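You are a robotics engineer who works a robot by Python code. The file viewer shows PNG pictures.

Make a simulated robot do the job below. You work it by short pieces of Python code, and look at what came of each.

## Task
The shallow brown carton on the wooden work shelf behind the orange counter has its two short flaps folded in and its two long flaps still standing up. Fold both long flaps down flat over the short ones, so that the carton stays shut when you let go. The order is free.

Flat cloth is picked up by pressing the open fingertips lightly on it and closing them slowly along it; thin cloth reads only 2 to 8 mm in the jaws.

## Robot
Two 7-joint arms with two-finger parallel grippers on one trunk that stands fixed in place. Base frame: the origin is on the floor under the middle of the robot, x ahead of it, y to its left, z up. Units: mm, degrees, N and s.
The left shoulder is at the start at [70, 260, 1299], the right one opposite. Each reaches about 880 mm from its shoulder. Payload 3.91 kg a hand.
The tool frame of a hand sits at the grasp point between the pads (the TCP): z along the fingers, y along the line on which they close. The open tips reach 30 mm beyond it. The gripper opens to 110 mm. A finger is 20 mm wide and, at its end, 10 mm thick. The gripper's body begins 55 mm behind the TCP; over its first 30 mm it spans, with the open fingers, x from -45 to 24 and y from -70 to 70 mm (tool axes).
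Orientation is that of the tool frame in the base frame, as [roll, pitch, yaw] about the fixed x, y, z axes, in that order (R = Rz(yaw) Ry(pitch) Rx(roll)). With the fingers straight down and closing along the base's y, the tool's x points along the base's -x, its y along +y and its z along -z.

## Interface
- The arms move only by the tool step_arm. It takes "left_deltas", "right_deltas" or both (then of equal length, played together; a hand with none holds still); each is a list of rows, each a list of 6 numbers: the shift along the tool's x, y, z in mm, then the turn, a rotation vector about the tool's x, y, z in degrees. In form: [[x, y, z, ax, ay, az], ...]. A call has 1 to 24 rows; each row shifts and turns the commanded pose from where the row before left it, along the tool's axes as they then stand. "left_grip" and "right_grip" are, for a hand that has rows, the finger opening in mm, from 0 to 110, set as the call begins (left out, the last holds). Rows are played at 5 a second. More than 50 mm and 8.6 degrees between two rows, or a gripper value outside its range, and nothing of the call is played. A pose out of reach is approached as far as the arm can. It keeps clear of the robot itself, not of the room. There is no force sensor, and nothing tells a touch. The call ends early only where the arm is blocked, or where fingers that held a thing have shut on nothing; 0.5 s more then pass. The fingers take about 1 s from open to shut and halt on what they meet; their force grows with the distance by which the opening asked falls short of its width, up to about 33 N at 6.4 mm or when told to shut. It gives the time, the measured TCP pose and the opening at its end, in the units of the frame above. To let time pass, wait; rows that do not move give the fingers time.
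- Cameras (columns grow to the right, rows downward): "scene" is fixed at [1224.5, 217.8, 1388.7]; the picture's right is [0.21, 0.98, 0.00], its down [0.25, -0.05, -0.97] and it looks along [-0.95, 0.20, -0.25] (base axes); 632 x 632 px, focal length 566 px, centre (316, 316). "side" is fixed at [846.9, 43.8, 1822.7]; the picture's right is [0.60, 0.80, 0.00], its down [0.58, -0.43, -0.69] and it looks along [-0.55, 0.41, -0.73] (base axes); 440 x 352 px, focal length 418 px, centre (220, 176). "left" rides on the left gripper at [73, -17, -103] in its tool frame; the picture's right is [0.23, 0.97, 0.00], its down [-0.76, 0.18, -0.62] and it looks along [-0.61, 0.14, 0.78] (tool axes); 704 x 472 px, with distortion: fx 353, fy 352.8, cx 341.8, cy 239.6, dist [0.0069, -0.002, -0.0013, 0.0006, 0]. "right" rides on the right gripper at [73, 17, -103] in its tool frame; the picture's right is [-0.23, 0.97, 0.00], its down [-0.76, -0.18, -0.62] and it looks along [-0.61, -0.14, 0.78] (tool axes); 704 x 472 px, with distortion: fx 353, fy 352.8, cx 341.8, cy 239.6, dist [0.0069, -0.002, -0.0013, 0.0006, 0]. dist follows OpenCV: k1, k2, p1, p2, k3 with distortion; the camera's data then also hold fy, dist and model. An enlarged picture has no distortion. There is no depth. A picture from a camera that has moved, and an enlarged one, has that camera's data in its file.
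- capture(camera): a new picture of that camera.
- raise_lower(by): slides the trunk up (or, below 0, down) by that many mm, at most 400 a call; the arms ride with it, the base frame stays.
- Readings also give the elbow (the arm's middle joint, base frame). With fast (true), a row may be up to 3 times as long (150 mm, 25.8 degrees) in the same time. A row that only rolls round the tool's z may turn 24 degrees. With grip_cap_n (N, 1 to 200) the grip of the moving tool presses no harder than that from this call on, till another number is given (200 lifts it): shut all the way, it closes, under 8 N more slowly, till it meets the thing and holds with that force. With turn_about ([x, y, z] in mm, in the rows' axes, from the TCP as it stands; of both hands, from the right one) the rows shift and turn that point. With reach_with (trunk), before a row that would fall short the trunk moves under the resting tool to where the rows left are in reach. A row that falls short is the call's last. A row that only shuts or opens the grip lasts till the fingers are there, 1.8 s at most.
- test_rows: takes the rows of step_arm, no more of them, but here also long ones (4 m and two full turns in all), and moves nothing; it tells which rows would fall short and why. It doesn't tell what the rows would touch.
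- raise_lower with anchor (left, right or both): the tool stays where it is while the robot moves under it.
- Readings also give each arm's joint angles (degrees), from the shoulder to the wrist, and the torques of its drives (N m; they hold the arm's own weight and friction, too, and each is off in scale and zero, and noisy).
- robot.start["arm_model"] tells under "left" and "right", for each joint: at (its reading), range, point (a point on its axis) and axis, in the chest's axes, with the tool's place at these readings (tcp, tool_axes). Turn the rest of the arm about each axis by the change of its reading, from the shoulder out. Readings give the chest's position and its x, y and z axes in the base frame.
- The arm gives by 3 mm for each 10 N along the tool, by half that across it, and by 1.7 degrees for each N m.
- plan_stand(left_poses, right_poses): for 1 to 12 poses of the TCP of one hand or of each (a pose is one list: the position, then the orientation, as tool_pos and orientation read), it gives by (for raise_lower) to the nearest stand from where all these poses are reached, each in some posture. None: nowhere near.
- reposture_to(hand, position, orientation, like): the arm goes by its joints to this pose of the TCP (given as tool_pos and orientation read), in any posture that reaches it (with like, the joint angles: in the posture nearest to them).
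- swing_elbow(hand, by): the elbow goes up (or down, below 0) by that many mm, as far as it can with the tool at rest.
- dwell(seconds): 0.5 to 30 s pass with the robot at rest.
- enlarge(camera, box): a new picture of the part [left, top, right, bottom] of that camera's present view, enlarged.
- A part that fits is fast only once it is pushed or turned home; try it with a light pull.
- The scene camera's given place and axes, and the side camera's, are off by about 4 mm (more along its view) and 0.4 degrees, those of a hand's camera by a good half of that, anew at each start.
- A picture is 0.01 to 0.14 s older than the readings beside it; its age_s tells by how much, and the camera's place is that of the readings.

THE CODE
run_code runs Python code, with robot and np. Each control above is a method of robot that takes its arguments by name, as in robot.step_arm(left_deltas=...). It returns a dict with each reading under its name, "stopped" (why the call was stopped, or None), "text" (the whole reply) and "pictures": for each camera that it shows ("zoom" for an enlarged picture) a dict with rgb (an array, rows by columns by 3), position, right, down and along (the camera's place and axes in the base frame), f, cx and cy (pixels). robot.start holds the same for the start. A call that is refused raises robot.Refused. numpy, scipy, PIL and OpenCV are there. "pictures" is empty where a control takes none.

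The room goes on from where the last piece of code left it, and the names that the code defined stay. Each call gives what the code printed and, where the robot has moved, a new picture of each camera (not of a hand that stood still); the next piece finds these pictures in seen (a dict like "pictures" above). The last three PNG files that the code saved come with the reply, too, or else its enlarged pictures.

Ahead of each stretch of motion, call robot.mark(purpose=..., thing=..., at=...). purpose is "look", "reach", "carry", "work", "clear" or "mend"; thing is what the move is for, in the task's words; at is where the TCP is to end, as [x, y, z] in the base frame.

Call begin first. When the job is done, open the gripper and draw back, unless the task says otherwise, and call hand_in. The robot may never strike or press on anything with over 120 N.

Request:
begin()

```text
The code runs in /workdir/runs/start0.
t: 0.0
left_tool_pos: [411.3, 479.3, 1291.0]
left_orientation: [180.0, 0.0, 179.9]
left_gripper_width: 110.0
left_joint angles: [-12.0, 138.0, 15.1, 107.4, -70.3, 43.2, 127.0]
left_joint torques: [11.99, 12.05, 5.85, -3.72, 0.0, 0.07, -0.01]
left_elbow: [160.1, 506.5, 1573.3]
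right_tool_pos: [385.3, 31.4, 1235.2]
right_orientation: [179.9, 0.0, 180.0]
right_gripper_width: 110.0
right_joint angles: [134.2, -2.8, -102.4, 107.5, -60.8, 37.4, -154.7]
right_joint torques: [13.12, 7.64, 5.35, -5.33, -0.04, -0.1, -0.06]
right_elbow: [343.5, -211.3, 1556.7]
trunk travel left (down, up): [-809.0, 131.0]
chest position: [-0.5, 0.4, 1300.5]
chest axes: [[1.0, 0.0, -0.0001], [0.0, 1.0, -0.0002], [0.0001, 0.0002, 1.0]]
at 0 s; pictures: scene, right, left, side
```

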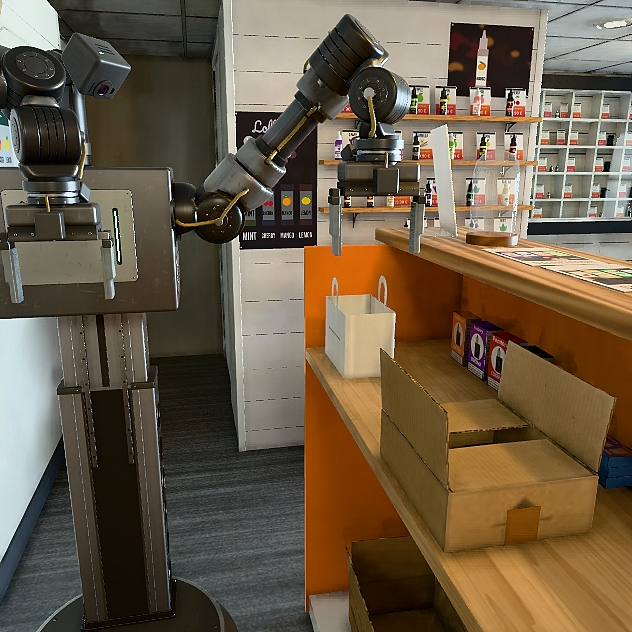

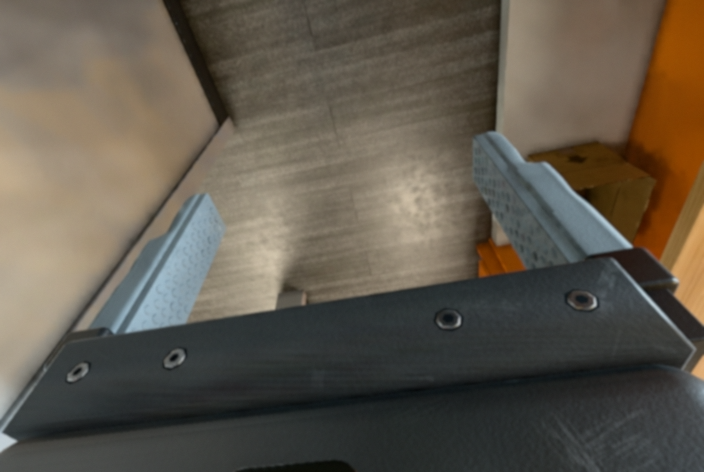

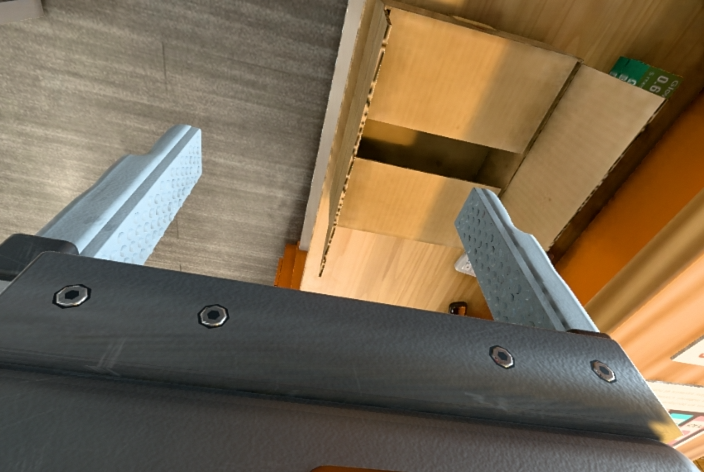

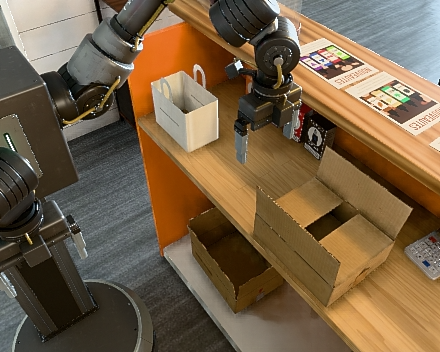

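```python
from PIL import Image
print(robot.start.keys())
print(robot.start['arm_model'])
for k,v in robot.start['pictures'].items():
    print(k,{a:b for a,b in v.items() if a!='rgb'})
z1=robot.enlarge(camera='scene',box=[360,310,632,582])['pictures']['zoom']
z2=robot.enlarge(camera='side',box=[240,130,440,320])['pictures']['zoom']
z3=robot.enlarge(camera='left',box=[290,0,704,300])['pictures']['zoom']
for z in (z1,z2,z3): print(z['rgb'].shape,{a:b for a,b in z.items() if a!='rgb'})
```

```text
dict_keys(['stopped', 'text', 't', 'left_tool_pos', 'left_orientation', 'left_gripper_width', 'left_joint angles', 'left_joint torques', 'left_elbow', 'right_tool_pos', 'right_orientation', 'right_gripper_width', 'right_joint angles', 'right_joint torques', 'right_elbow', 'trunk travel left (down, up)', 'chest position', 'chest axes', 'pictures', 'arm_model'])
{'left': {'at': [-12.0, 137.97, 15.09, 107.36, -70.35, 43.15, 127.03], 'range': [[-66.0, 170.0], [-23.0, 147.0], [-147.0, 147.0], [2.0, 144.0], [-84.0, 84.0], [-115.0, 115.0], [-172.0, 172.0]], 'point': [[69.8, 187.5, 0.1], [69.8, 259.9, 0.1], [87.3, 335.8, 82.6], [158.7, 507.1, 274.2], [378.8, 436.0, 238.4], [410.8, 478.3, 181.9], [410.8, 478.4, 126.9]], 'axis': [[0.0, -1.0, -0.0002], [0.9782, 0.0, -0.2079], [-0.1544, -0.6694, -0.7267], [0.1203, 0.7173, -0.6863], [-0.4399, -0.5812, -0.6846], [-0.7976, 0.6032, 0.0005], [-0.0001, -0.001, 1.0]], 'slides': [False, False, False, False, False, False, False], 'tcp': [410.8, 478.5, -8.1], 'tool_axes': [[-1.0, 0.0012, -0.0001], [0.0012, 1.0, 0.001], [0.0001, 0.001, -1.0]]}, 'right': {'at': [134.22, -2.77, -102.4, 107.5, -60.78, 37.43, -154.74], 'range': [[-66.0, 170.0], [-23.0, 147.0], [-147.0, 147.0], [2.0, 144.0], [-84.0, 84.0], [-115.0, 115.0], [-172.0, 172.0]], 'point': [[69.8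, -188.1, 0.0], [69.8, -260.4, 0.0], [151.1, -255.0, 79.1], [344.3, -212.0, 257.9], [342.2, 11.1, 186.8], [384.9, 31.3, 125.3], [384.9, 31.3, 70.3]], 'axis': [[0.0, -1.0, -0.0002], [0.6975, 0.0002, -0.7166], [0.7158, 0.0481, 0.6967], [-0.6887, 0.2143, 0.6927], [0.7175, 0.3392, 0.6084], [-0.4275, 0.904, 0.0001], [0.0007, 0.0004, -1.0]], 'slides': [False, False, False, False, False, False, False], 'tcp': [385.0, 31.3, -64.7], 'tool_axes': [[-1.0, -0.0007, -0.0007], [-0.0007, 1.0, 0.0004], [0.0007, 0.0004, -1.0]]}}
scene {'position': array([1224.5,  217.8, 1388.7]), 'right': array([0.2072, 0.9783, 0.    ]), 'down': array([ 0.2468, -0.0523, -0.9677]), 'along': array([-0.9467,  0.2005, -0.2522]), 'f': 566.5, 'cx': 316.0, 'cy': 316.0, 'age_s': 0.064}
right {'position': array([ 311. ,   51. , 1337.4]), 'right': array([ 0.2274,  0.9738, -0.0017]), 'down': array([ 0.7621, -0.1768,  0.6229]), 'along': array([ 0.6063, -0.1429, -0.7823]), 'f': 353.0, 'cx': 341.8, 'cy': 239.6, 'fy': 352.8, 'dist': array([ 0.0069, -0.002 , -0.0013,  0.0006,  0.    ]), 'model': 'radial', 'age_s': 0.082}
left {'position': array([ 338.7,  462.1, 1393.5]), 'right': array([-2.259e-01,  9.741e-01, -9.000e-04]), 'down': array([0.7619, 0.1773, 0.623 ]), 'along': array([ 0.6071,  0.1401, -0.7823]), 'f': 353.0, 'cx': 341.8, 'cy': 239.6, 'fy': 352.8, 'dist': array([ 0.0069, -0.002 , -0.0013,  0.0006,  0.    ]), 'model': 'radial', 'age_s': 0.087}
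side {'position': array([ 846.9,   43.8, 1822.7]), 'right': array([0.5983, 0.8013, 0.    ]), 'down': array([ 0.5814, -0.4342, -0.6881]), 'along': array([-0.5513,  0.4117, -0.7257]), 'f': 417.5, 'cx': 220.0, 'cy': 176.0, 'age_s': 0.08}
(632, 632, 3) {'position': array([1224.5,  217.8, 1388.7]), 'right': array([0.2072, 0.9783, 0.    ]), 'down': array([ 0.2468, -0.0523, -0.9677]), 'along': array([-0.9467,  0.2005, -0.2522]), 'f': 1316.3, 'cx': -102.2, 'cy': 13.9, 'age_s': 0.064}
(352, 440, 3) {'position': array([ 846.9,   43.8, 1822.7]), 'right': array([0.5983, 0.8013, 0.    ]), 'down': array([ 0.5814, -0.4342, -0.6881]), 'along': array([-0.5513,  0.4117, -0.7257]), 'f': 773.4, 'cx': 32.4, 'cy': 85.2, 'age_s': 0.08}
(474, 704, 3) {'position': array([ 338.7,  462.1, 1393.5]), 'right': array([-2.259e-01,  9.741e-01, -9.000e-04]), 'down': array([0.7619, 0.1773, 0.623 ]), 'along': array([ 0.6071,  0.1401, -0.7823]), 'f': 558.9, 'cx': 128.7, 'cy': 377.6, 'age_s': 0.087}
at 0 s; pictures: 002_zoom.png, 003_zoom.png, 004_zoom.png
```

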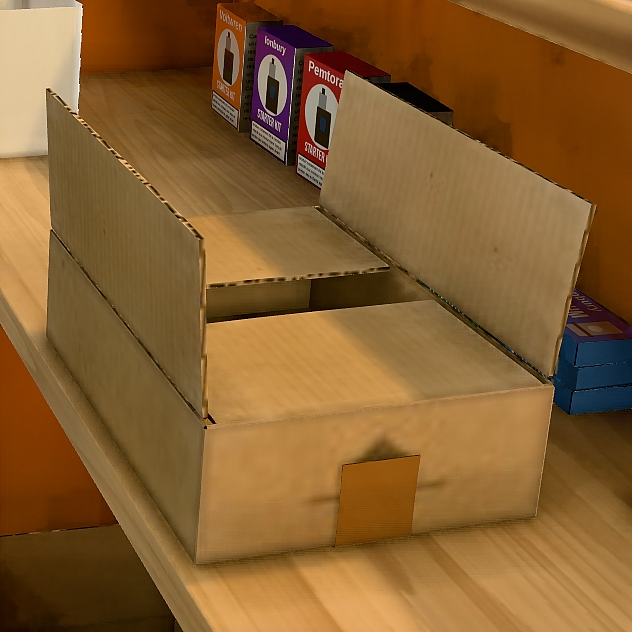

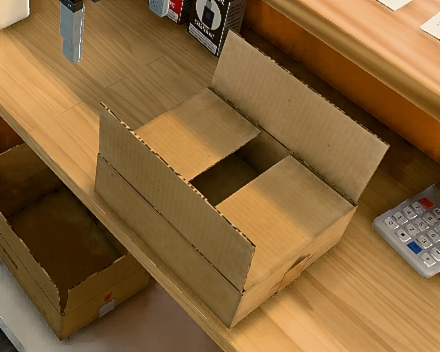

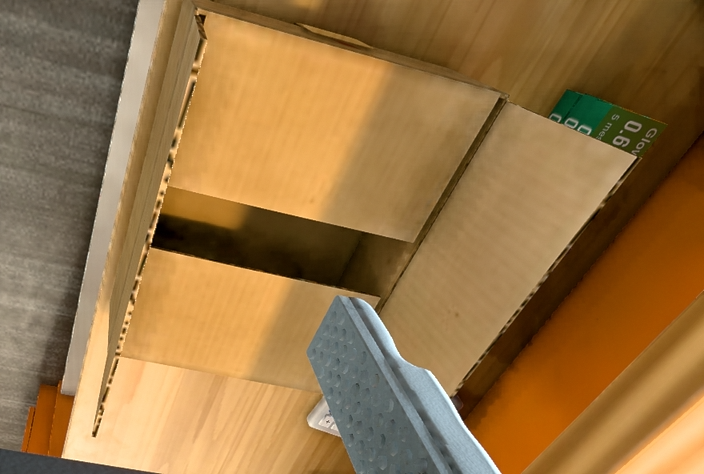

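```python
def ray(c,uv):
    d=c['along']+c['right']*(uv[0]-c['cx'])/c['f']+c['down']*(uv[1]-c['cy'])/c.get('fy',c['f'])
    return np.array(c['position']),d/np.linalg.norm(d)
def tri(obs):
    A=np.zeros((3,3));b=np.zeros(3)
    R=[ray(c,uv) for c,uv in obs]
    for p,d in R:
        M=np.eye(3)-np.outer(d,d);A+=M;b+=M@p
    x=np.linalg.solve(A,b)
    return x,[round(float(np.linalg.norm(np.cross(x-p,d))),1) for p,d in R]
def proj(c,P):
    d=np.array(P)-c['position']
    z=d@c['along']
    return np.array([c['cx']+c['f']*(d@c['right'])/z,c['cy']+c.get('fy',c['f'])*(d@c['down'])/z])
def onz(c,uv,z):
    p,d=ray(c,uv);return p+d*(z-p[2])/d[2]
np.set_printoptions(precision=1,suppress=True)
pts={'Atop0':[(z1,(49,89)),(z2,(102,103)),(z3,(203,38))],
'Atop1':[(z1,(203,238)),(z2,(254,246)),(z3,(95,436))],
'Btop0':[(z1,(347,71)),(z2,(230,29)),(z3,(638,158))],
'Btop1':[(z1,(595,205)),(z2,(389,146))],
'Ah0':[(z1,(51,230)),(z2,(98,153)),(z3,(197,10))],
'Ah1':[(z1,(206,425)),(z2,(243,293))],
'Bh0':[(z1,(320,205)),(z2,(209,87)),(z3,(505,97))],
'Bh1':[(z1,(553,382)),(z2,(356,205))],
'Ab1':[(z1,(196,564)),(z2,(229,328))],
'Ab0':[(z1,(47,337)),(z2,(95,191))],
'Bb1':[(z1,(537,515)),(z2,(338,245))],
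'S0B':[(z1,(388,267)),(z2,(261,131)),(z3,(413,242))],
'S1B':[(z1,(433,300)),(z2,(290,154)),(z3,(380,297))],
}
P={}
for k,o in pts.items():
    P[k],e=tri(o);print(k,P[k],e)
```

```text
Atop0 [ 370.6  506.6 1098.1] [3.0, 3.0, 4.3]
Atop1 [ 629.9  505.3 1097.5] [3.4, 1.4, 2.3]
Btop0 [ 370.1  742.1 1095.7] [2.8, 2.2, 2.5]
Btop1 [ 633.9  740.1 1098.4] [1.9, 1.9]
Ah0 [367.3 512.9 988. ] [2.4, 2.0, 3.0]
Ah1 [634.6 513.9 990.1] [0.8, 0.8]
Bh0 [368.4 728.2 986.9] [4.9, 3.2, 4.1]
Bh1 [636.5 726.1 990.9] [2.4, 2.4]
Ab1 [635.2 513.  902.6] [1.0, 1.0]
Ab0 [372.8 511.8 904.9] [0.8, 0.8]
Bb1 [641.9 722.  906.8] [3.6, 3.6]
S0B [474.4 722.8 986.9] [2.3, 1.6, 2.7]
S1B [525.9 723.3 986.7] [2.9, 2.0, 3.5]
at 0 s; pictures: none, as the robot has not moved
```

```python
z4=robot.enlarge(camera='scene',box=[340,110,632,402])['pictures']['zoom']
z5=robot.enlarge(camera='side',box=[140,0,440,240])['pictures']['zoom']
z6=robot.enlarge(camera='left',box=[400,40,704,472])['pictures']['zoom']
for z in (z4,z5,z6): print(z['rgb'].shape,z['f'],z['cx'],z['cy'])
```

```text
(632, 632, 3) 1226.2 -51.9 445.9
(352, 440, 3) 612.3 117.3 258.1
(474, 704, 3) 387.6 305.0 218.2
at 0 s; pictures: 005_zoom.png, 006_zoom.png, 007_zoom.png
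```

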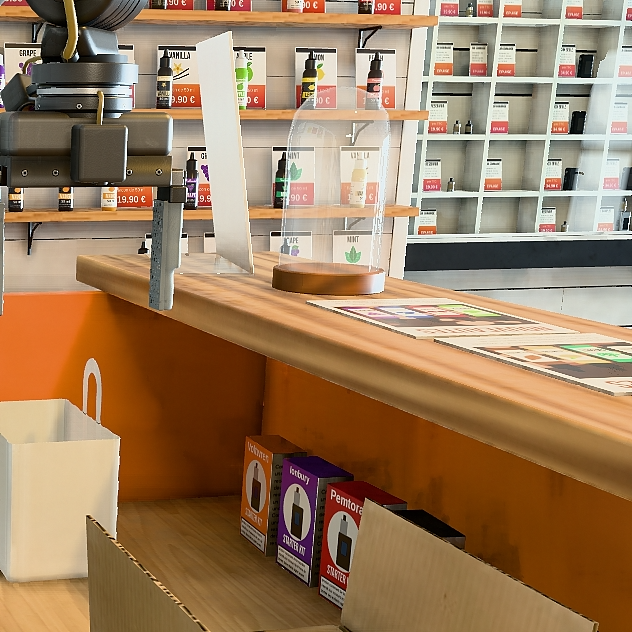

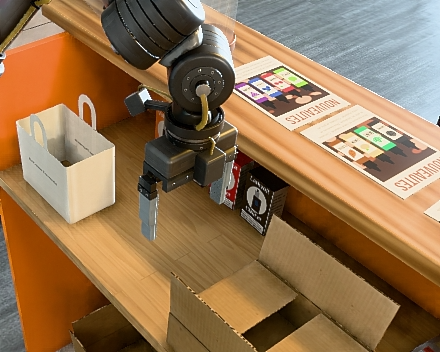

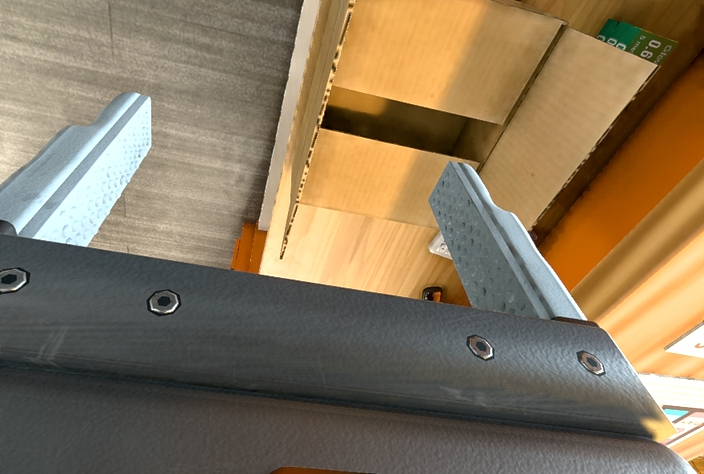

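```python
def yz(c,uv):
    p,d=ray(c,uv);return p[1:],d[1:]/np.linalg.norm(d[1:])
for name,c,uvs in [('scene low',z4,[(632,500),(267,356),(77,283)]),('scene top',z4,[(632,447),(77,258)]),('side',z5,[(440,293),(290,185),(70,30)]),('left',z6,[(704,158),(570,292)]),('left wallfoot',z6,[(704,50),(540,240)]),('scene wall',z4,[(265,360),(262,432)])]:
    for uv in uvs:
        p,d=yz(c,uv);print(name,p,np.degrees(np.arctan2(d[1],d[0])).round(2),[ (y,round(p[1]+d[1]/d[0]*(y-p[0]))) for y in (650,680,700,720,740,800,850,880)])
print(tri([(z4,(306,301)),(z5,(226,88))]))
print(tri([(z4,(416,336)),(z5,(292,131))]))
print(tri([(z4,(434,339)),(z5,(301,134))]))
print(tri([(z4,(614,393)),(z5,(401,200))]))
print('blue',onz(z1,(570,414),904),onz(z1,(632,408),904),onz(z1,(578,342),960),onz(z3,(568,89),960),onz(z3,(667,124),960))
print('black',tri([(z1,(452,110)),(z5,(289,185))]), onz(z5,(262,234),904))
print('calc',onz(z2,(374,222),910),onz(z2,(428,277),910))
```

```text
scene low [ 217.8 1388.7] -21.63 [(650, 1217), (680, 1205), (700, 1198), (720, 1190), (740, 1182), (800, 1158), (850, 1138), (880, 1126)]
scene low [ 217.8 1388.7] -21.56 [(650, 1218), (680, 1206), (700, 1198), (720, 1190), (740, 1182), (800, 1159), (850, 1139), (880, 1127)]
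scene low [ 217.8 1388.7] -21.73 [(650, 1216), (680, 1205), (700, 1197), (720, 1189), (740, 1181), (800, 1157), (850, 1137), (880, 1125)]
scene top [ 217.8 1388.7] -18.74 [(650, 1242), (680, 1232), (700, 1225), (720, 1218), (740, 1212), (800, 1191), (850, 1174), (880, 1164)]
scene top [ 217.8 1388.7] -18.46 [(650, 1244), (680, 1234), (700, 1228), (720, 1221), (740, 1214), (800, 1194), (850, 1178), (880, 1168)]
side [  43.8 1822.7] -43.39 [(650, 1250), (680, 1221), (700, 1202), (720, 1184), (740, 1165), (800, 1108), (850, 1061), (880, 1032)]
side [  43.8 1822.7] -43.02 [(650, 1257), (680, 1229), (700, 1210), (720, 1192), (740, 1173), (800, 1117), (850, 1070), (880, 1042)]
side [  43.8 1822.7] -42.54 [(650, 1266), (680, 1239), (700, 1221), (720, 1202), (740, 1184), (800, 1129), (850, 1083), (880, 1055)]
left [ 462.1 1393.5] -38.27 [(650, 1245), (680, 1222), (700, 1206), (720, 1190), (740, 1174), (800, 1127), (850, 1087), (880, 1064)]
left [ 462.1 1393.5] -38.34 [(650, 1245), (680, 1221), (700, 1205), (720, 1190), (740, 1174), (800, 1126), (850, 1087), (880, 1063)]
left wallfoot [ 462.1 1393.5] -44.67 [(650, 1208), (680, 1178), (700, 1158), (720, 1139), (740, 1119), (800, 1060), (850, 1010), (880, 980)]
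left wallfoot [ 462.1 1393.5] -45.27 [(650, 1204), (680, 1173), (700, 1153), (720, 1133), (740, 1113), (800, 1052), (850, 1002), (880, 972)]
scene wall [ 217.8 1388.7] -21.98 [(650, 1214), (680, 1202), (700, 1194), (720, 1186), (740, 1178), (800, 1154), (850, 1134), (880, 1121)]
scene wall [ 217.8 1388.7] -28.11 [(650, 1158), (680, 1142), (700, 1131), (720, 1120), (740, 1110), (800, 1078), (850, 1051), (880, 1035)]
(array([ 178.9,  783.1, 1233. ]), [3.3, 3.3])
(array([ 329.9,  798.4, 1221.8]), [1.1, 1.1])
(array([ 344.4,  805.2, 1221.3]), [1.4, 1.4])
(array([ 545.7,  803.9, 1217.8]), [3.6, 3.6])
blue [545.  824.8 904. ] [547.2 871.2 904. ] [548.4 819.9 960. ] [352.9 781.6 960. ] [356.5 867.9 960. ]
black (array([ 288.2,  894. , 1029. ]), [1.0, 1.0]) [277.8 856.7 904. ]
calc [648.5 785.7 910. ] [744.  770.7 910. ]
at 0 s; pictures: none, as the robot has not moved
```

```python
g1=robot.enlarge(camera='scene',box=[280,70,480,270])['pictures']['zoom']
g2=robot.enlarge(camera='scene',box=[425,380,625,580])['pictures']['zoom']
g3=robot.enlarge(camera='left',box=[350,0,690,220])['pictures']['zoom']
for z in (g1,g2,g3): print(z['rgb'].shape,z['f'],z['cx'],z['cy'])
T=np.array(robot.start['left_tool_pos'])
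for o in [(10,55,-30),(10,65,-30),(10,-55,-30),(10,-65,-30),(45,61,70),(45,-61,70)]: print(o,proj(g1,T+o))
```

```text
(632, 632, 3) 1790.2 113.8 777.4
(632, 632, 3) 1790.2 -344.4 -202.2
(474, 704, 3) 735.6 -17.0 505.0
(10, 55, -30) [413.3 586.7]
(10, 65, -30) [433. 586.]
(10, -55, -30) [190.2 594. ]
(10, -65, -30) [169.3 594.7]
(45, 61, 70) [464.1 374.8]
(45, -61, 70) [199.3 376.9]
at 0 s; pictures: 008_zoom.png, 009_zoom.png, 010_zoom.png
```

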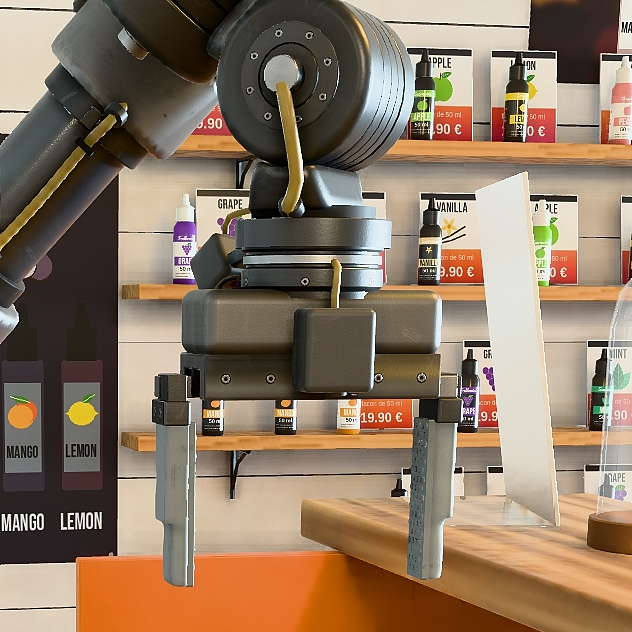

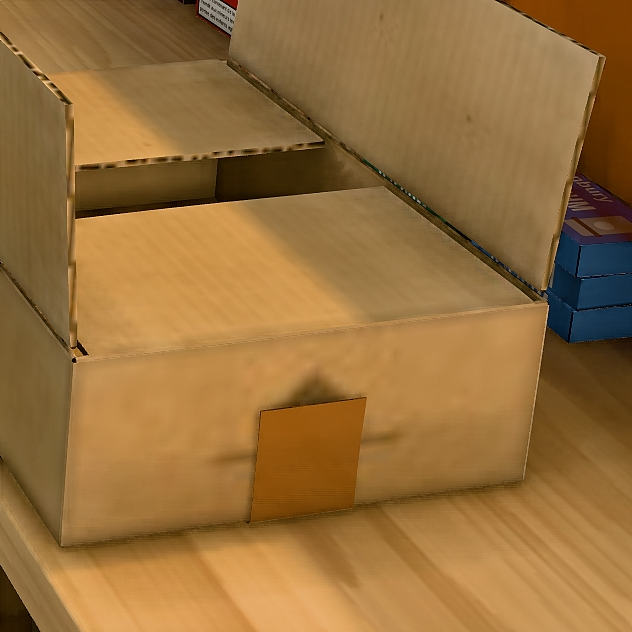

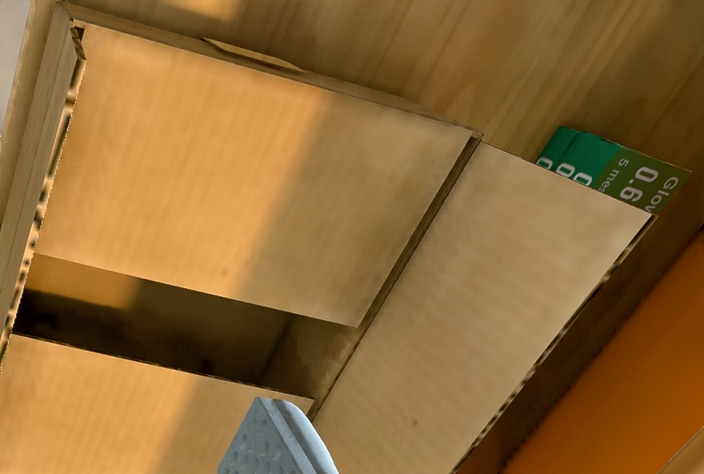

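```python
from scipy.spatial.transform import Rotation as Ro, Slerp
R0=np.diag([-1.,1,-1])
def Rt(t,yaw=0): return Ro.from_euler('z',yaw,degrees=True).as_matrix()@Ro.from_euler('x',t,degrees=True).as_matrix()@R0
def Rof(o): return Ro.from_euler('xyz',o,degrees=True).as_matrix()
cmd=[np.array(robot.start['left_tool_pos']),Rof(robot.start['left_orientation'])]
def rows_for(poses,start=None,mm=45,deg=8):
    p,R=start or cmd;rows=[]
    for q,S in poses:
        q=np.array(q,float)
        rv=Ro.from_matrix(R.T@S).as_rotvec()
        n=max(1,int(np.ceil(max(np.linalg.norm(q-p)/mm,np.degrees(np.linalg.norm(rv))/deg))))
        dp=(q-p)/n;dR=Ro.from_rotvec(rv/n).as_matrix()
        for i in range(n):
            rows.append([float(v) for v in list(R.T@dp)+list(np.degrees(rv/n))]);R=R@dR
        p=q;R=S
    return rows,[p,R]
def show(r):
    print({k:r[k] for k in ('stopped','t','left_tool_pos','left_orientation','left_gripper_width','left_joint angles','left_joint torques','left_elbow','chest position')})
def go(poses,grip=None,**kw):
    global cmd,last
    rows,end=rows_for(poses,**kw)
    a={} if grip is None else {'left_grip':grip}
    last=robot.step_arm(left_deltas=rows,**a)
    cmd=end;show(last);print('rows',len(rows),'cmd',cmd[0],'err',np.array(last['left_tool_pos'])-cmd[0])
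    if last['stopped']: print(last['text'])
    return last
def tipP(y,z,t,yt=0,x=500):
    S=Rt(t);return np.array([x,y,z])-S@np.array([0,yt,30]),S
print(Rt(45)[:,2])
test=[tipP(485,1078,-15,10),tipP(560,1060,-10,10),tipP(600,990,0,10),tipP(650,1130,30,40),tipP(765,1085,45,40),tipP(690,1070,25,25),tipP(640,990,0,0)]
rows,_=rows_for(test,mm=1000,deg=180)
print(robot.test_rows(left_deltas=rows)['text'])
```

```text
[ 0.   0.7 -0.7]
every row is in reach
at 0 s; pictures: scene, side
```

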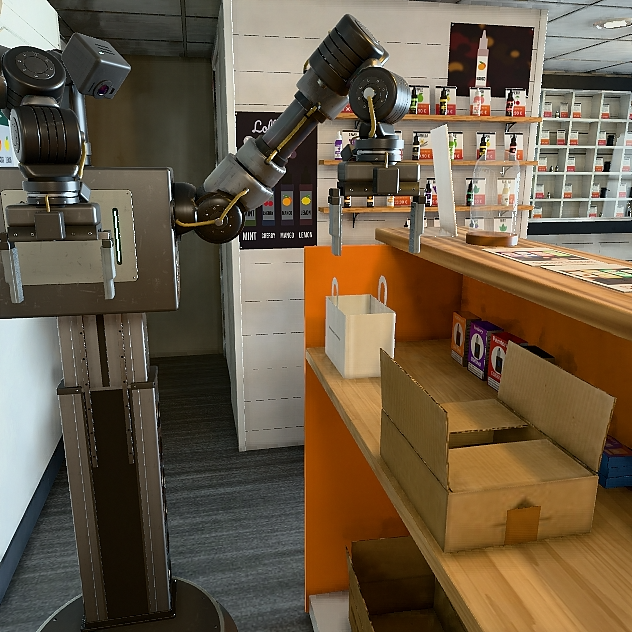

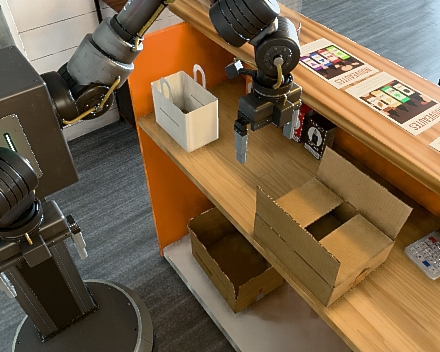

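```python
pre=tipP(485,1074,-15,10)
robot.mark(purpose='reach',thing='near long flap of the carton',at=[float(v) for v in pre[0]])
go([pre],grip=0,mm=24)
e1=robot.enlarge(camera='scene',box=[360,310,632,582])['pictures']['zoom']
e2=robot.enlarge(camera='side',box=[240,130,440,320])['pictures']['zoom']
```

```text
{'stopped': None, 't': 3.0, 'left_tool_pos': [499.3, 482.9, 1107.0], 'left_orientation': [-165.2, 0.1, -180.0], 'left_gripper_width': 0.3, 'left_joint angles': [-43.7, 128.7, 20.6, 93.4, -48.5, 37.3, 127.3], 'left_joint torques': [16.96, 11.21, 6.85, -1.77, 0.25, 0.27, -0.04], 'left_elbow': [259.4, 551.8, 1456.7], 'chest position': [-0.6, 0.3, 1300.5]}
rows 9 cmd [ 500.   483.1 1105.6] err [-0.7 -0.2  1.4]
at 3 s; pictures: scene, left, side, 014_zoom.png, 015_zoom.png
```

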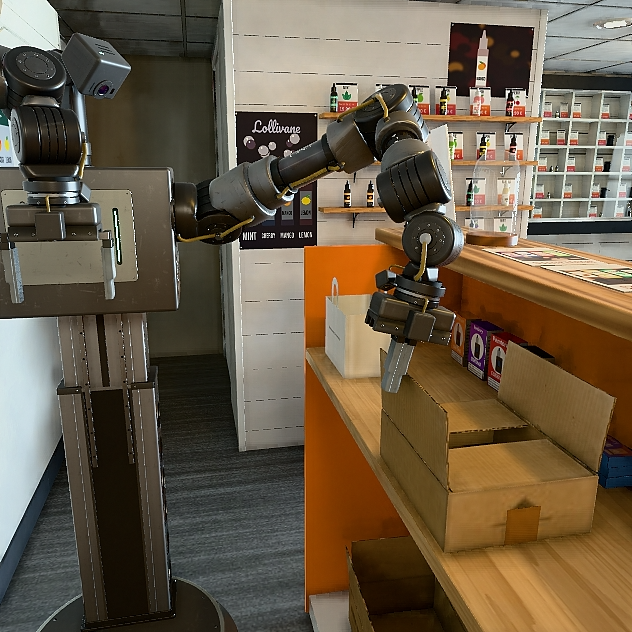

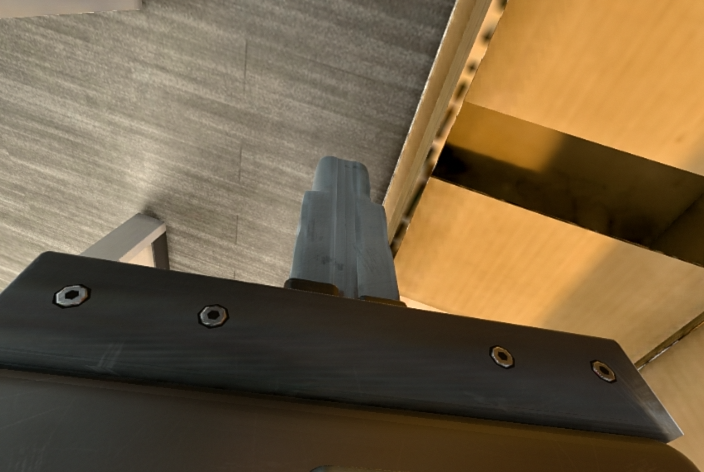

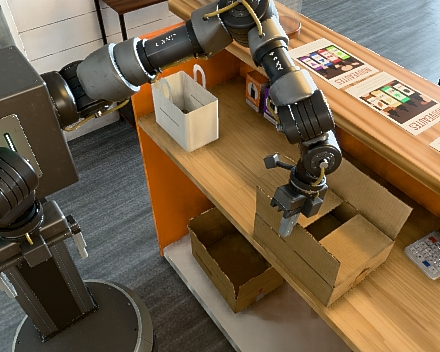

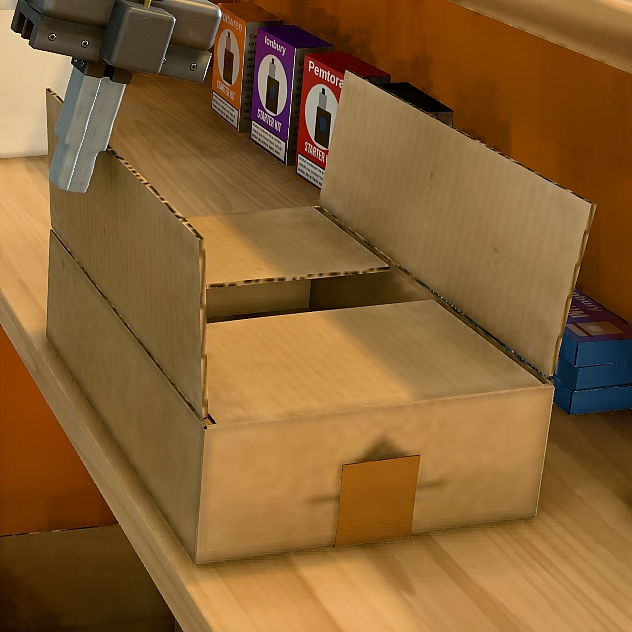

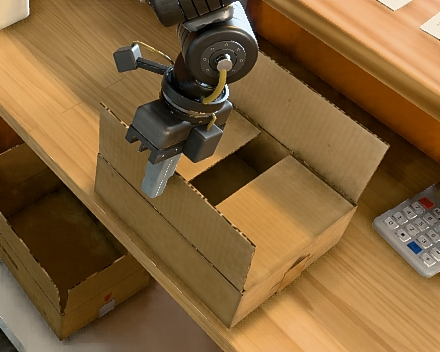

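```python
Rm=Rof(last['left_orientation']);Tm=np.array(last['left_tool_pos'])
for o in [(-10,10,30),(-10,-10,30),(10,-10,30),(-10,0,30),(0,0,30)]:
    q=Tm+Rm@o;print(o,q,proj(e1,q),proj(e2,q),proj(seen['left'],q))
L1=seen['left']
print('edge yz, left now',[ (yz(L1,uv)[0],np.degrees(np.arctan2(*yz(L1,uv)[1][::-1])).round(2)) for uv in [(500,5),(398,245)]])
print('edge yz, left start',[ (yz(z3,uv)[0],np.degrees(np.arctan2(*yz(z3,uv)[1][::-1])).round(2)) for uv in [(203,38),(95,436)]])
print('edge yz, scene',[ (yz(z1,uv)[0],np.degrees(np.arctan2(*yz(z1,uv)[1][::-1])).round(2)) for uv in [(49,89),(202,238)]])
f1=robot.enlarge(camera='scene',box=[360,320,466,426])['pictures']['zoom']
f2=robot.enlarge(camera='side',box=[250,180,330,244])['pictures']['zoom']
for o in [(-10,10,30),(-10,-10,30),(10,-10,30),(-10,0,30),(0,0,30)]:
    q=Tm+Rm@o;print(o,proj(f1,q),proj(f2,q))
```

```text
(-10, 10, 30) [ 509.4  484.9 1075.5] [ 81.7 197.1] [161.2 192.6] [357.2 208.8]
(-10, -10, 30) [ 509.3  465.6 1080.6] [ 52.  191.8] [149.5 198.2] [313.2 200.2]
(10, -10, 30) [ 489.3  465.6 1080.5] [ 41.8 179.9] [137.9 187. ] [321.9 159.3]
(-10, 0, 30) [ 509.4  475.2 1078. ] [ 66.9 194.4] [155.4 195.4] [335.4 204.5]
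(0, 0, 30) [ 499.4  475.2 1078. ] [ 61.6 188.4] [149.5 189.8] [340.4 185.3]
edge yz, left now [(array([ 492.9, 1209.9]), np.float64(-83.76)), (array([ 492.9, 1209.9]), np.float64(-83.6))]
edge yz, left start [(array([ 462.1, 1393.5]), np.float64(-82.06)), (array([ 462.1, 1393.5]), np.float64(-82.07))]
edge yz, scene [(array([ 217.8, 1388.7]), np.float64(-44.77)), (array([ 217.8, 1388.7]), np.float64(-44.95))]
(-10, 10, 30) [209.7 446.2] [217.3 297. ]
(-10, -10, 30) [133.3 432.7] [182.6 313.6]
(10, -10, 30) [107.2 402.1] [148.2 280.2]
(-10, 0, 30) [171.6 439.5] [200.1 305.2]
(0, 0, 30) [158. 424.] [182.8 288.6]
at 3 s; pictures: 017_zoom.png, 018_zoom.png
```

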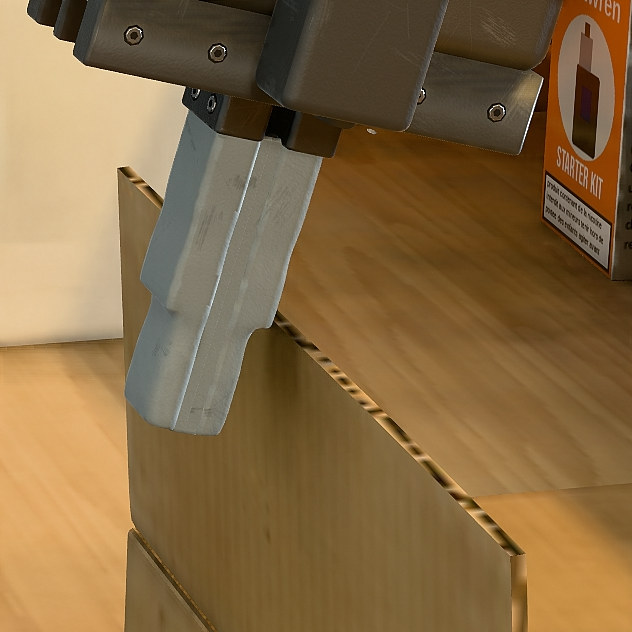

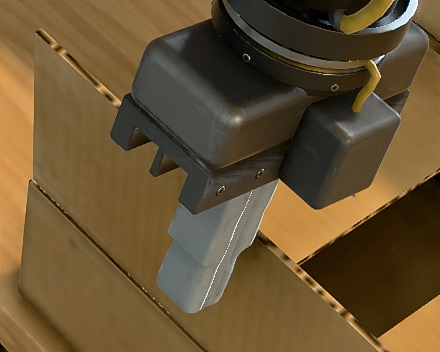

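```python
HA=(514.,990.)
def arcA(phi,t,r=86):
    a=np.radians(phi)
    return tipP(HA[0]+r*np.sin(a)-2*np.cos(a),HA[1]+r*np.cos(a)+2*np.sin(a),t,10)
robot.mark(purpose='work',thing='near long flap of the carton',at=[float(v) for v in arcA(90,0)[0]])
go([arcA(p,t) for p,t in [(-8,-15),(0,-15),(9,-15),(18,-14),(27,-13),(36,-11),(45,-9)]])
def zooms():
    global e1,e2
    e1=robot.enlarge(camera='scene',box=[360,310,632,582])['pictures']['zoom']
    e2=robot.enlarge(camera='side',box=[240,130,440,320])['pictures']['zoom']
zooms()
```

```text
{'stopped': None, 't': 5.2, 'left_tool_pos': [501.9, 568.9, 1083.4], 'left_orientation': [-171.2, 0.1, 179.9], 'left_gripper_width': 0.3, 'left_joint angles': [-47.2, 129.3, 13.6, 81.8, -48.0, 38.6, 116.4], 'left_joint torques': [18.34, 10.87, 5.78, -2.59, 0.05, 0.17, 0.05], 'left_elbow': [270.3, 550.4, 1443.0], 'chest position': [-0.4, 0.3, 1300.5]}
rows 7 cmd [ 500.   568.2 1083.4] err [ 1.9  0.7 -0. ]
at 5 s; pictures: scene, left, side, 020_zoom.png, 021_zoom.png
```

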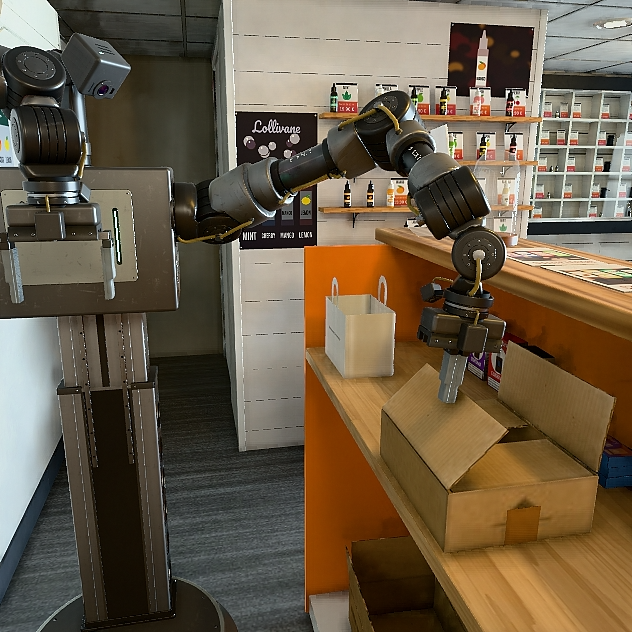

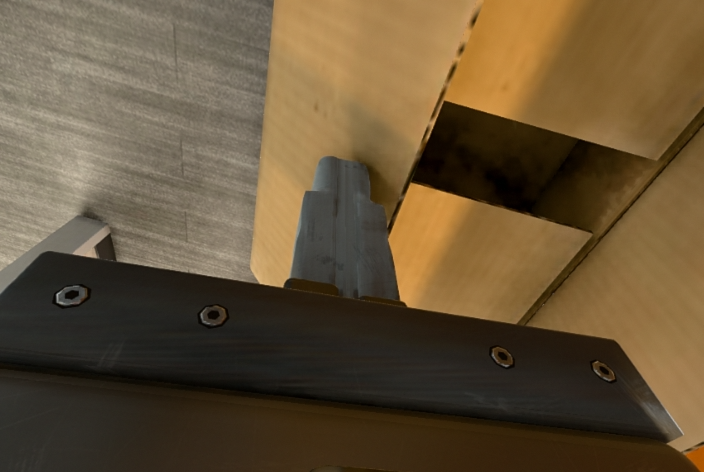

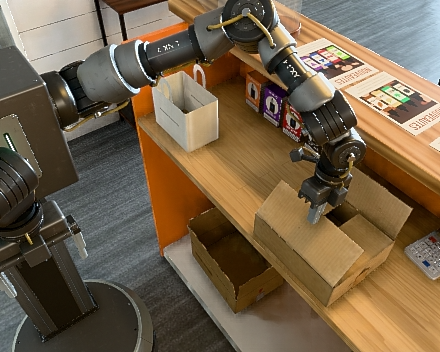

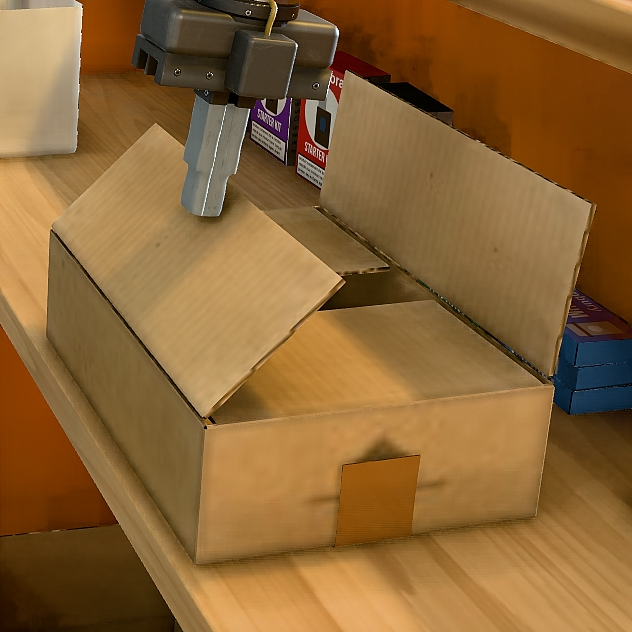

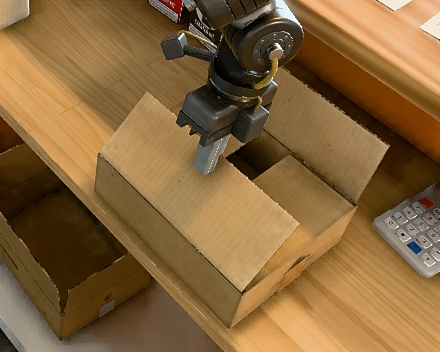

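```python
print(tri([(e1,(156,124)),(e2,(147,92))]),tri([(e1,(343,280)),(e2,(299,223))]))
go([arcA(p,t) for p,t in [(54,-7),(63,-5),(72,-3),(80,-1),(86,0),(90,0)]])
zooms()
g2=robot.enlarge(camera='scene',box=[425,420,565,560])['pictures']['zoom']
```

```text
(array([ 375.1,  588.6, 1068.4]), [1.6, 1.6]) (array([ 631.9,  589.5, 1067.1]), [1.6, 1.6])
{'stopped': None, 't': 6.8, 'left_tool_pos': [499.7, 589.1, 1023.9], 'left_orientation': [-179.9, 0.2, 179.9], 'left_gripper_width': 0.3, 'left_joint angles': [-55.4, 129.8, 14.0, 82.1, -44.2, 27.1, 118.6], 'left_joint torques': [16.68, 8.82, 5.4, -1.64, 0.25, 0.23, 0.0], 'left_elbow': [291.1, 547.6, 1415.7], 'chest position': [-2.1, 0.6, 1298.9]}
rows 6 cmd [ 500.  590. 1022.] err [-0.3 -0.9  1.9]
at 7 s; pictures: scene, left, side, 024_zoom.png, 025_zoom.png, 026_zoom.png
```

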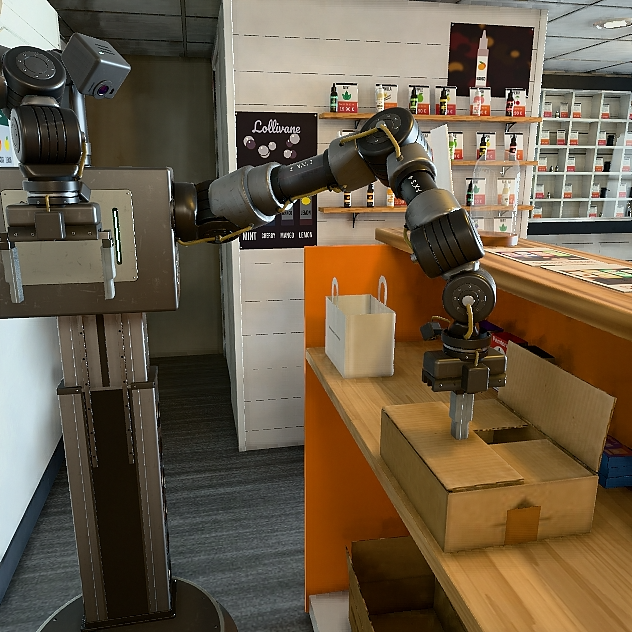

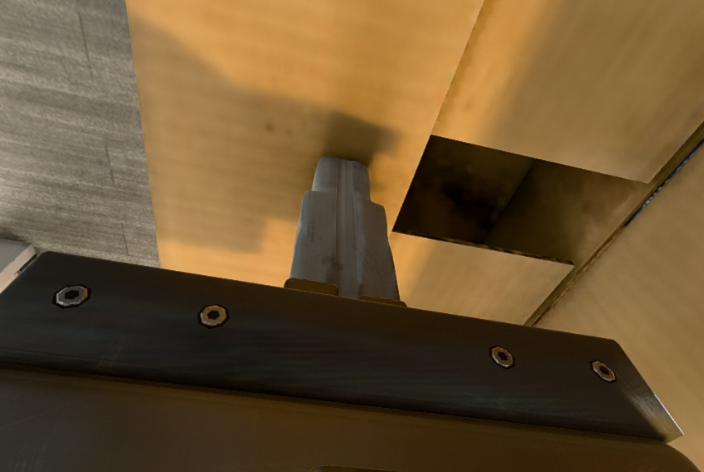

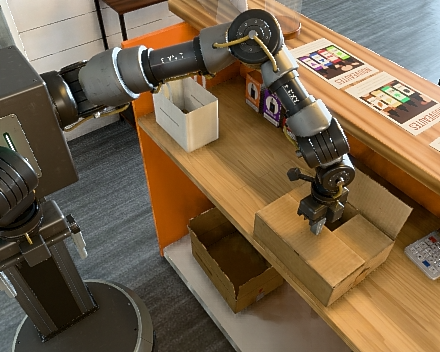

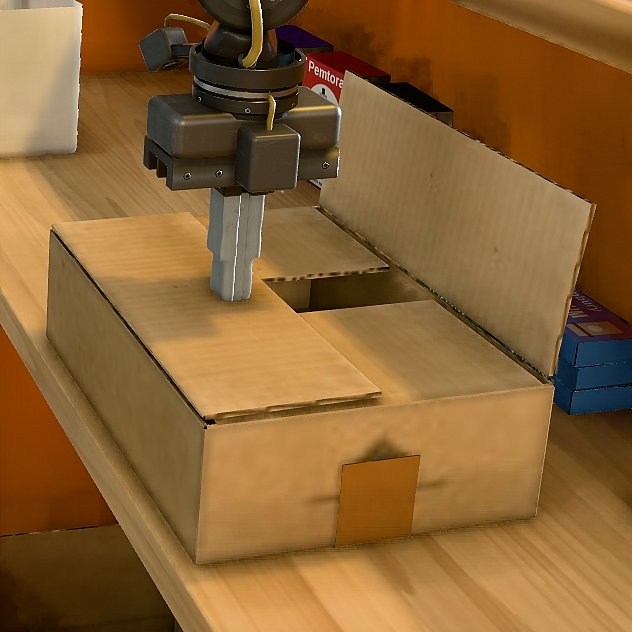

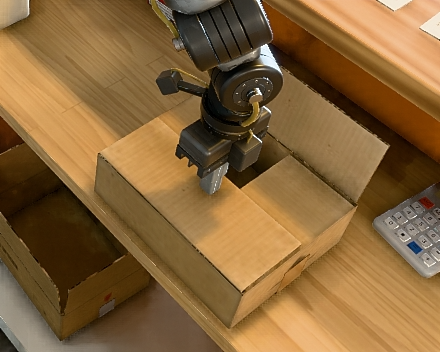

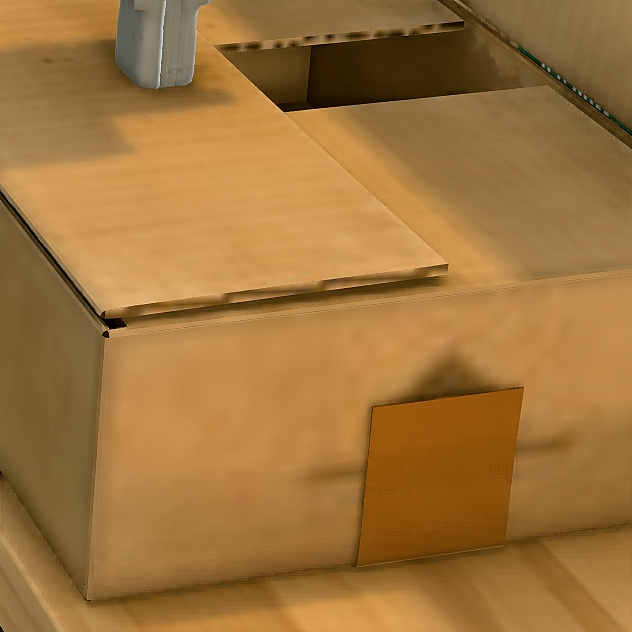

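```python
p=tipP(600,986,0,10)
go([tipP(600,989,0,10),p,p,p])
g2=robot.enlarge(camera='scene',box=[425,420,565,560])['pictures']['zoom']
```

```text
{'stopped': None, 't': 7.7, 'left_tool_pos': [499.7, 589.0, 1023.7], 'left_orientation': [179.9, 0.3, -180.0], 'left_gripper_width': 0.3, 'left_joint angles': [-55.7, 129.9, 14.1, 81.8, -44.1, 27.1, 118.5], 'left_joint torques': [12.84, 8.11, 3.74, 0.26, 0.61, 0.25, 0.09], 'left_elbow': [294.0, 545.8, 1415.1], 'chest position': [-2.1, -1.8, 1298.6]}
rows 4 cmd [ 500.  590. 1016.] err [-0.3 -1.   7.7]
at 8 s; pictures: scene, side, 029_zoom.png
```

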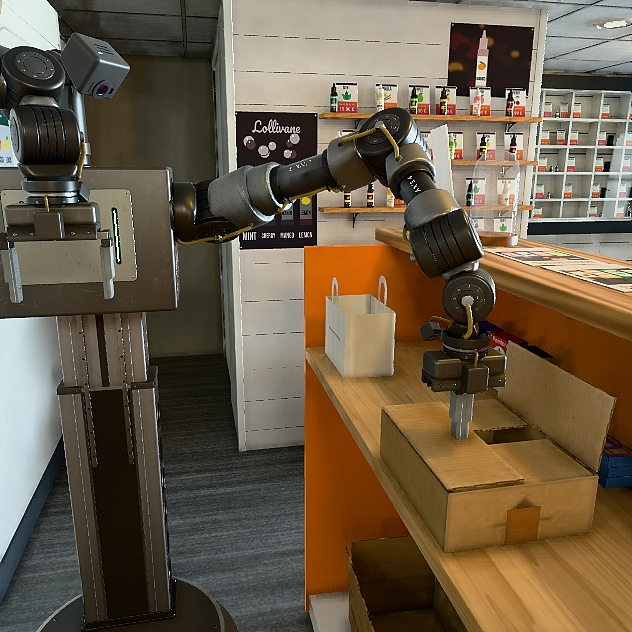

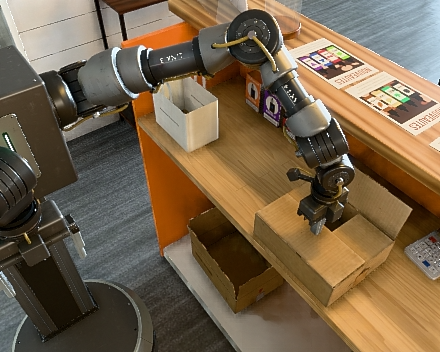

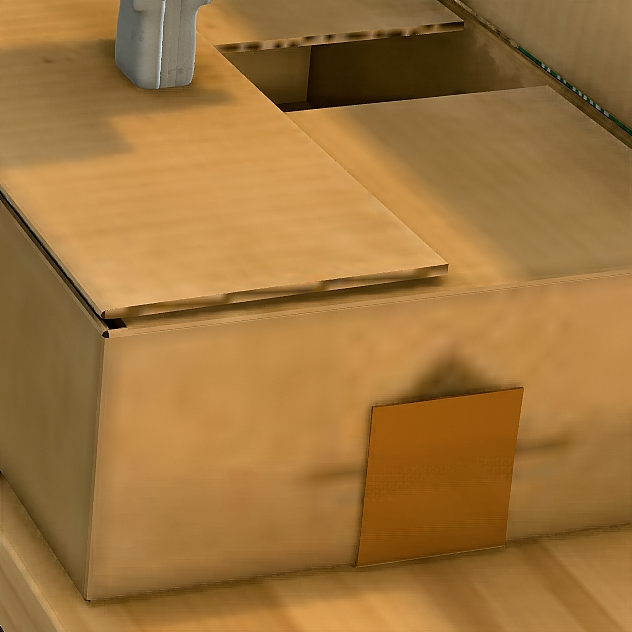

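```python
entry=tipP(762,1088,45,40)
robot.mark(purpose='reach',thing='far long flap of the carton',at=[float(v) for v in entry[0]])
go([([500,590,1032],Rt(0)),([500,594,1055],Rt(4)),([500,604,1080],Rt(11))])
zooms()
g2=robot.enlarge(camera='scene',box=[425,420,565,560])['pictures']['zoom']
print(entry[0],tipP(726,1125,45,40)[0])
```

```text
{'stopped': None, 't': 8.8, 'left_tool_pos': [499.6, 603.3, 1080.6], 'left_orientation': [169.2, -0.1, 179.9], 'left_gripper_width': 0.3, 'left_joint angles': [-47.3, 134.2, 10.5, 86.7, -51.7, 21.3, 120.0], 'left_joint torques': [18.31, 11.05, 5.27, -3.48, -0.31, 0.0, 0.02], 'left_elbow': [289.4, 527.7, 1456.2], 'chest position': [0.7, 0.7, 1299.2]}
rows 3 cmd [ 500.  604. 1080.] err [-0.4 -0.7  0.6]
[ 500.   712.5 1080.9] [ 500.   676.5 1117.9]
at 9 s; pictures: scene, left, side, 032_zoom.png, 033_zoom.png, 034_zoom.png
```

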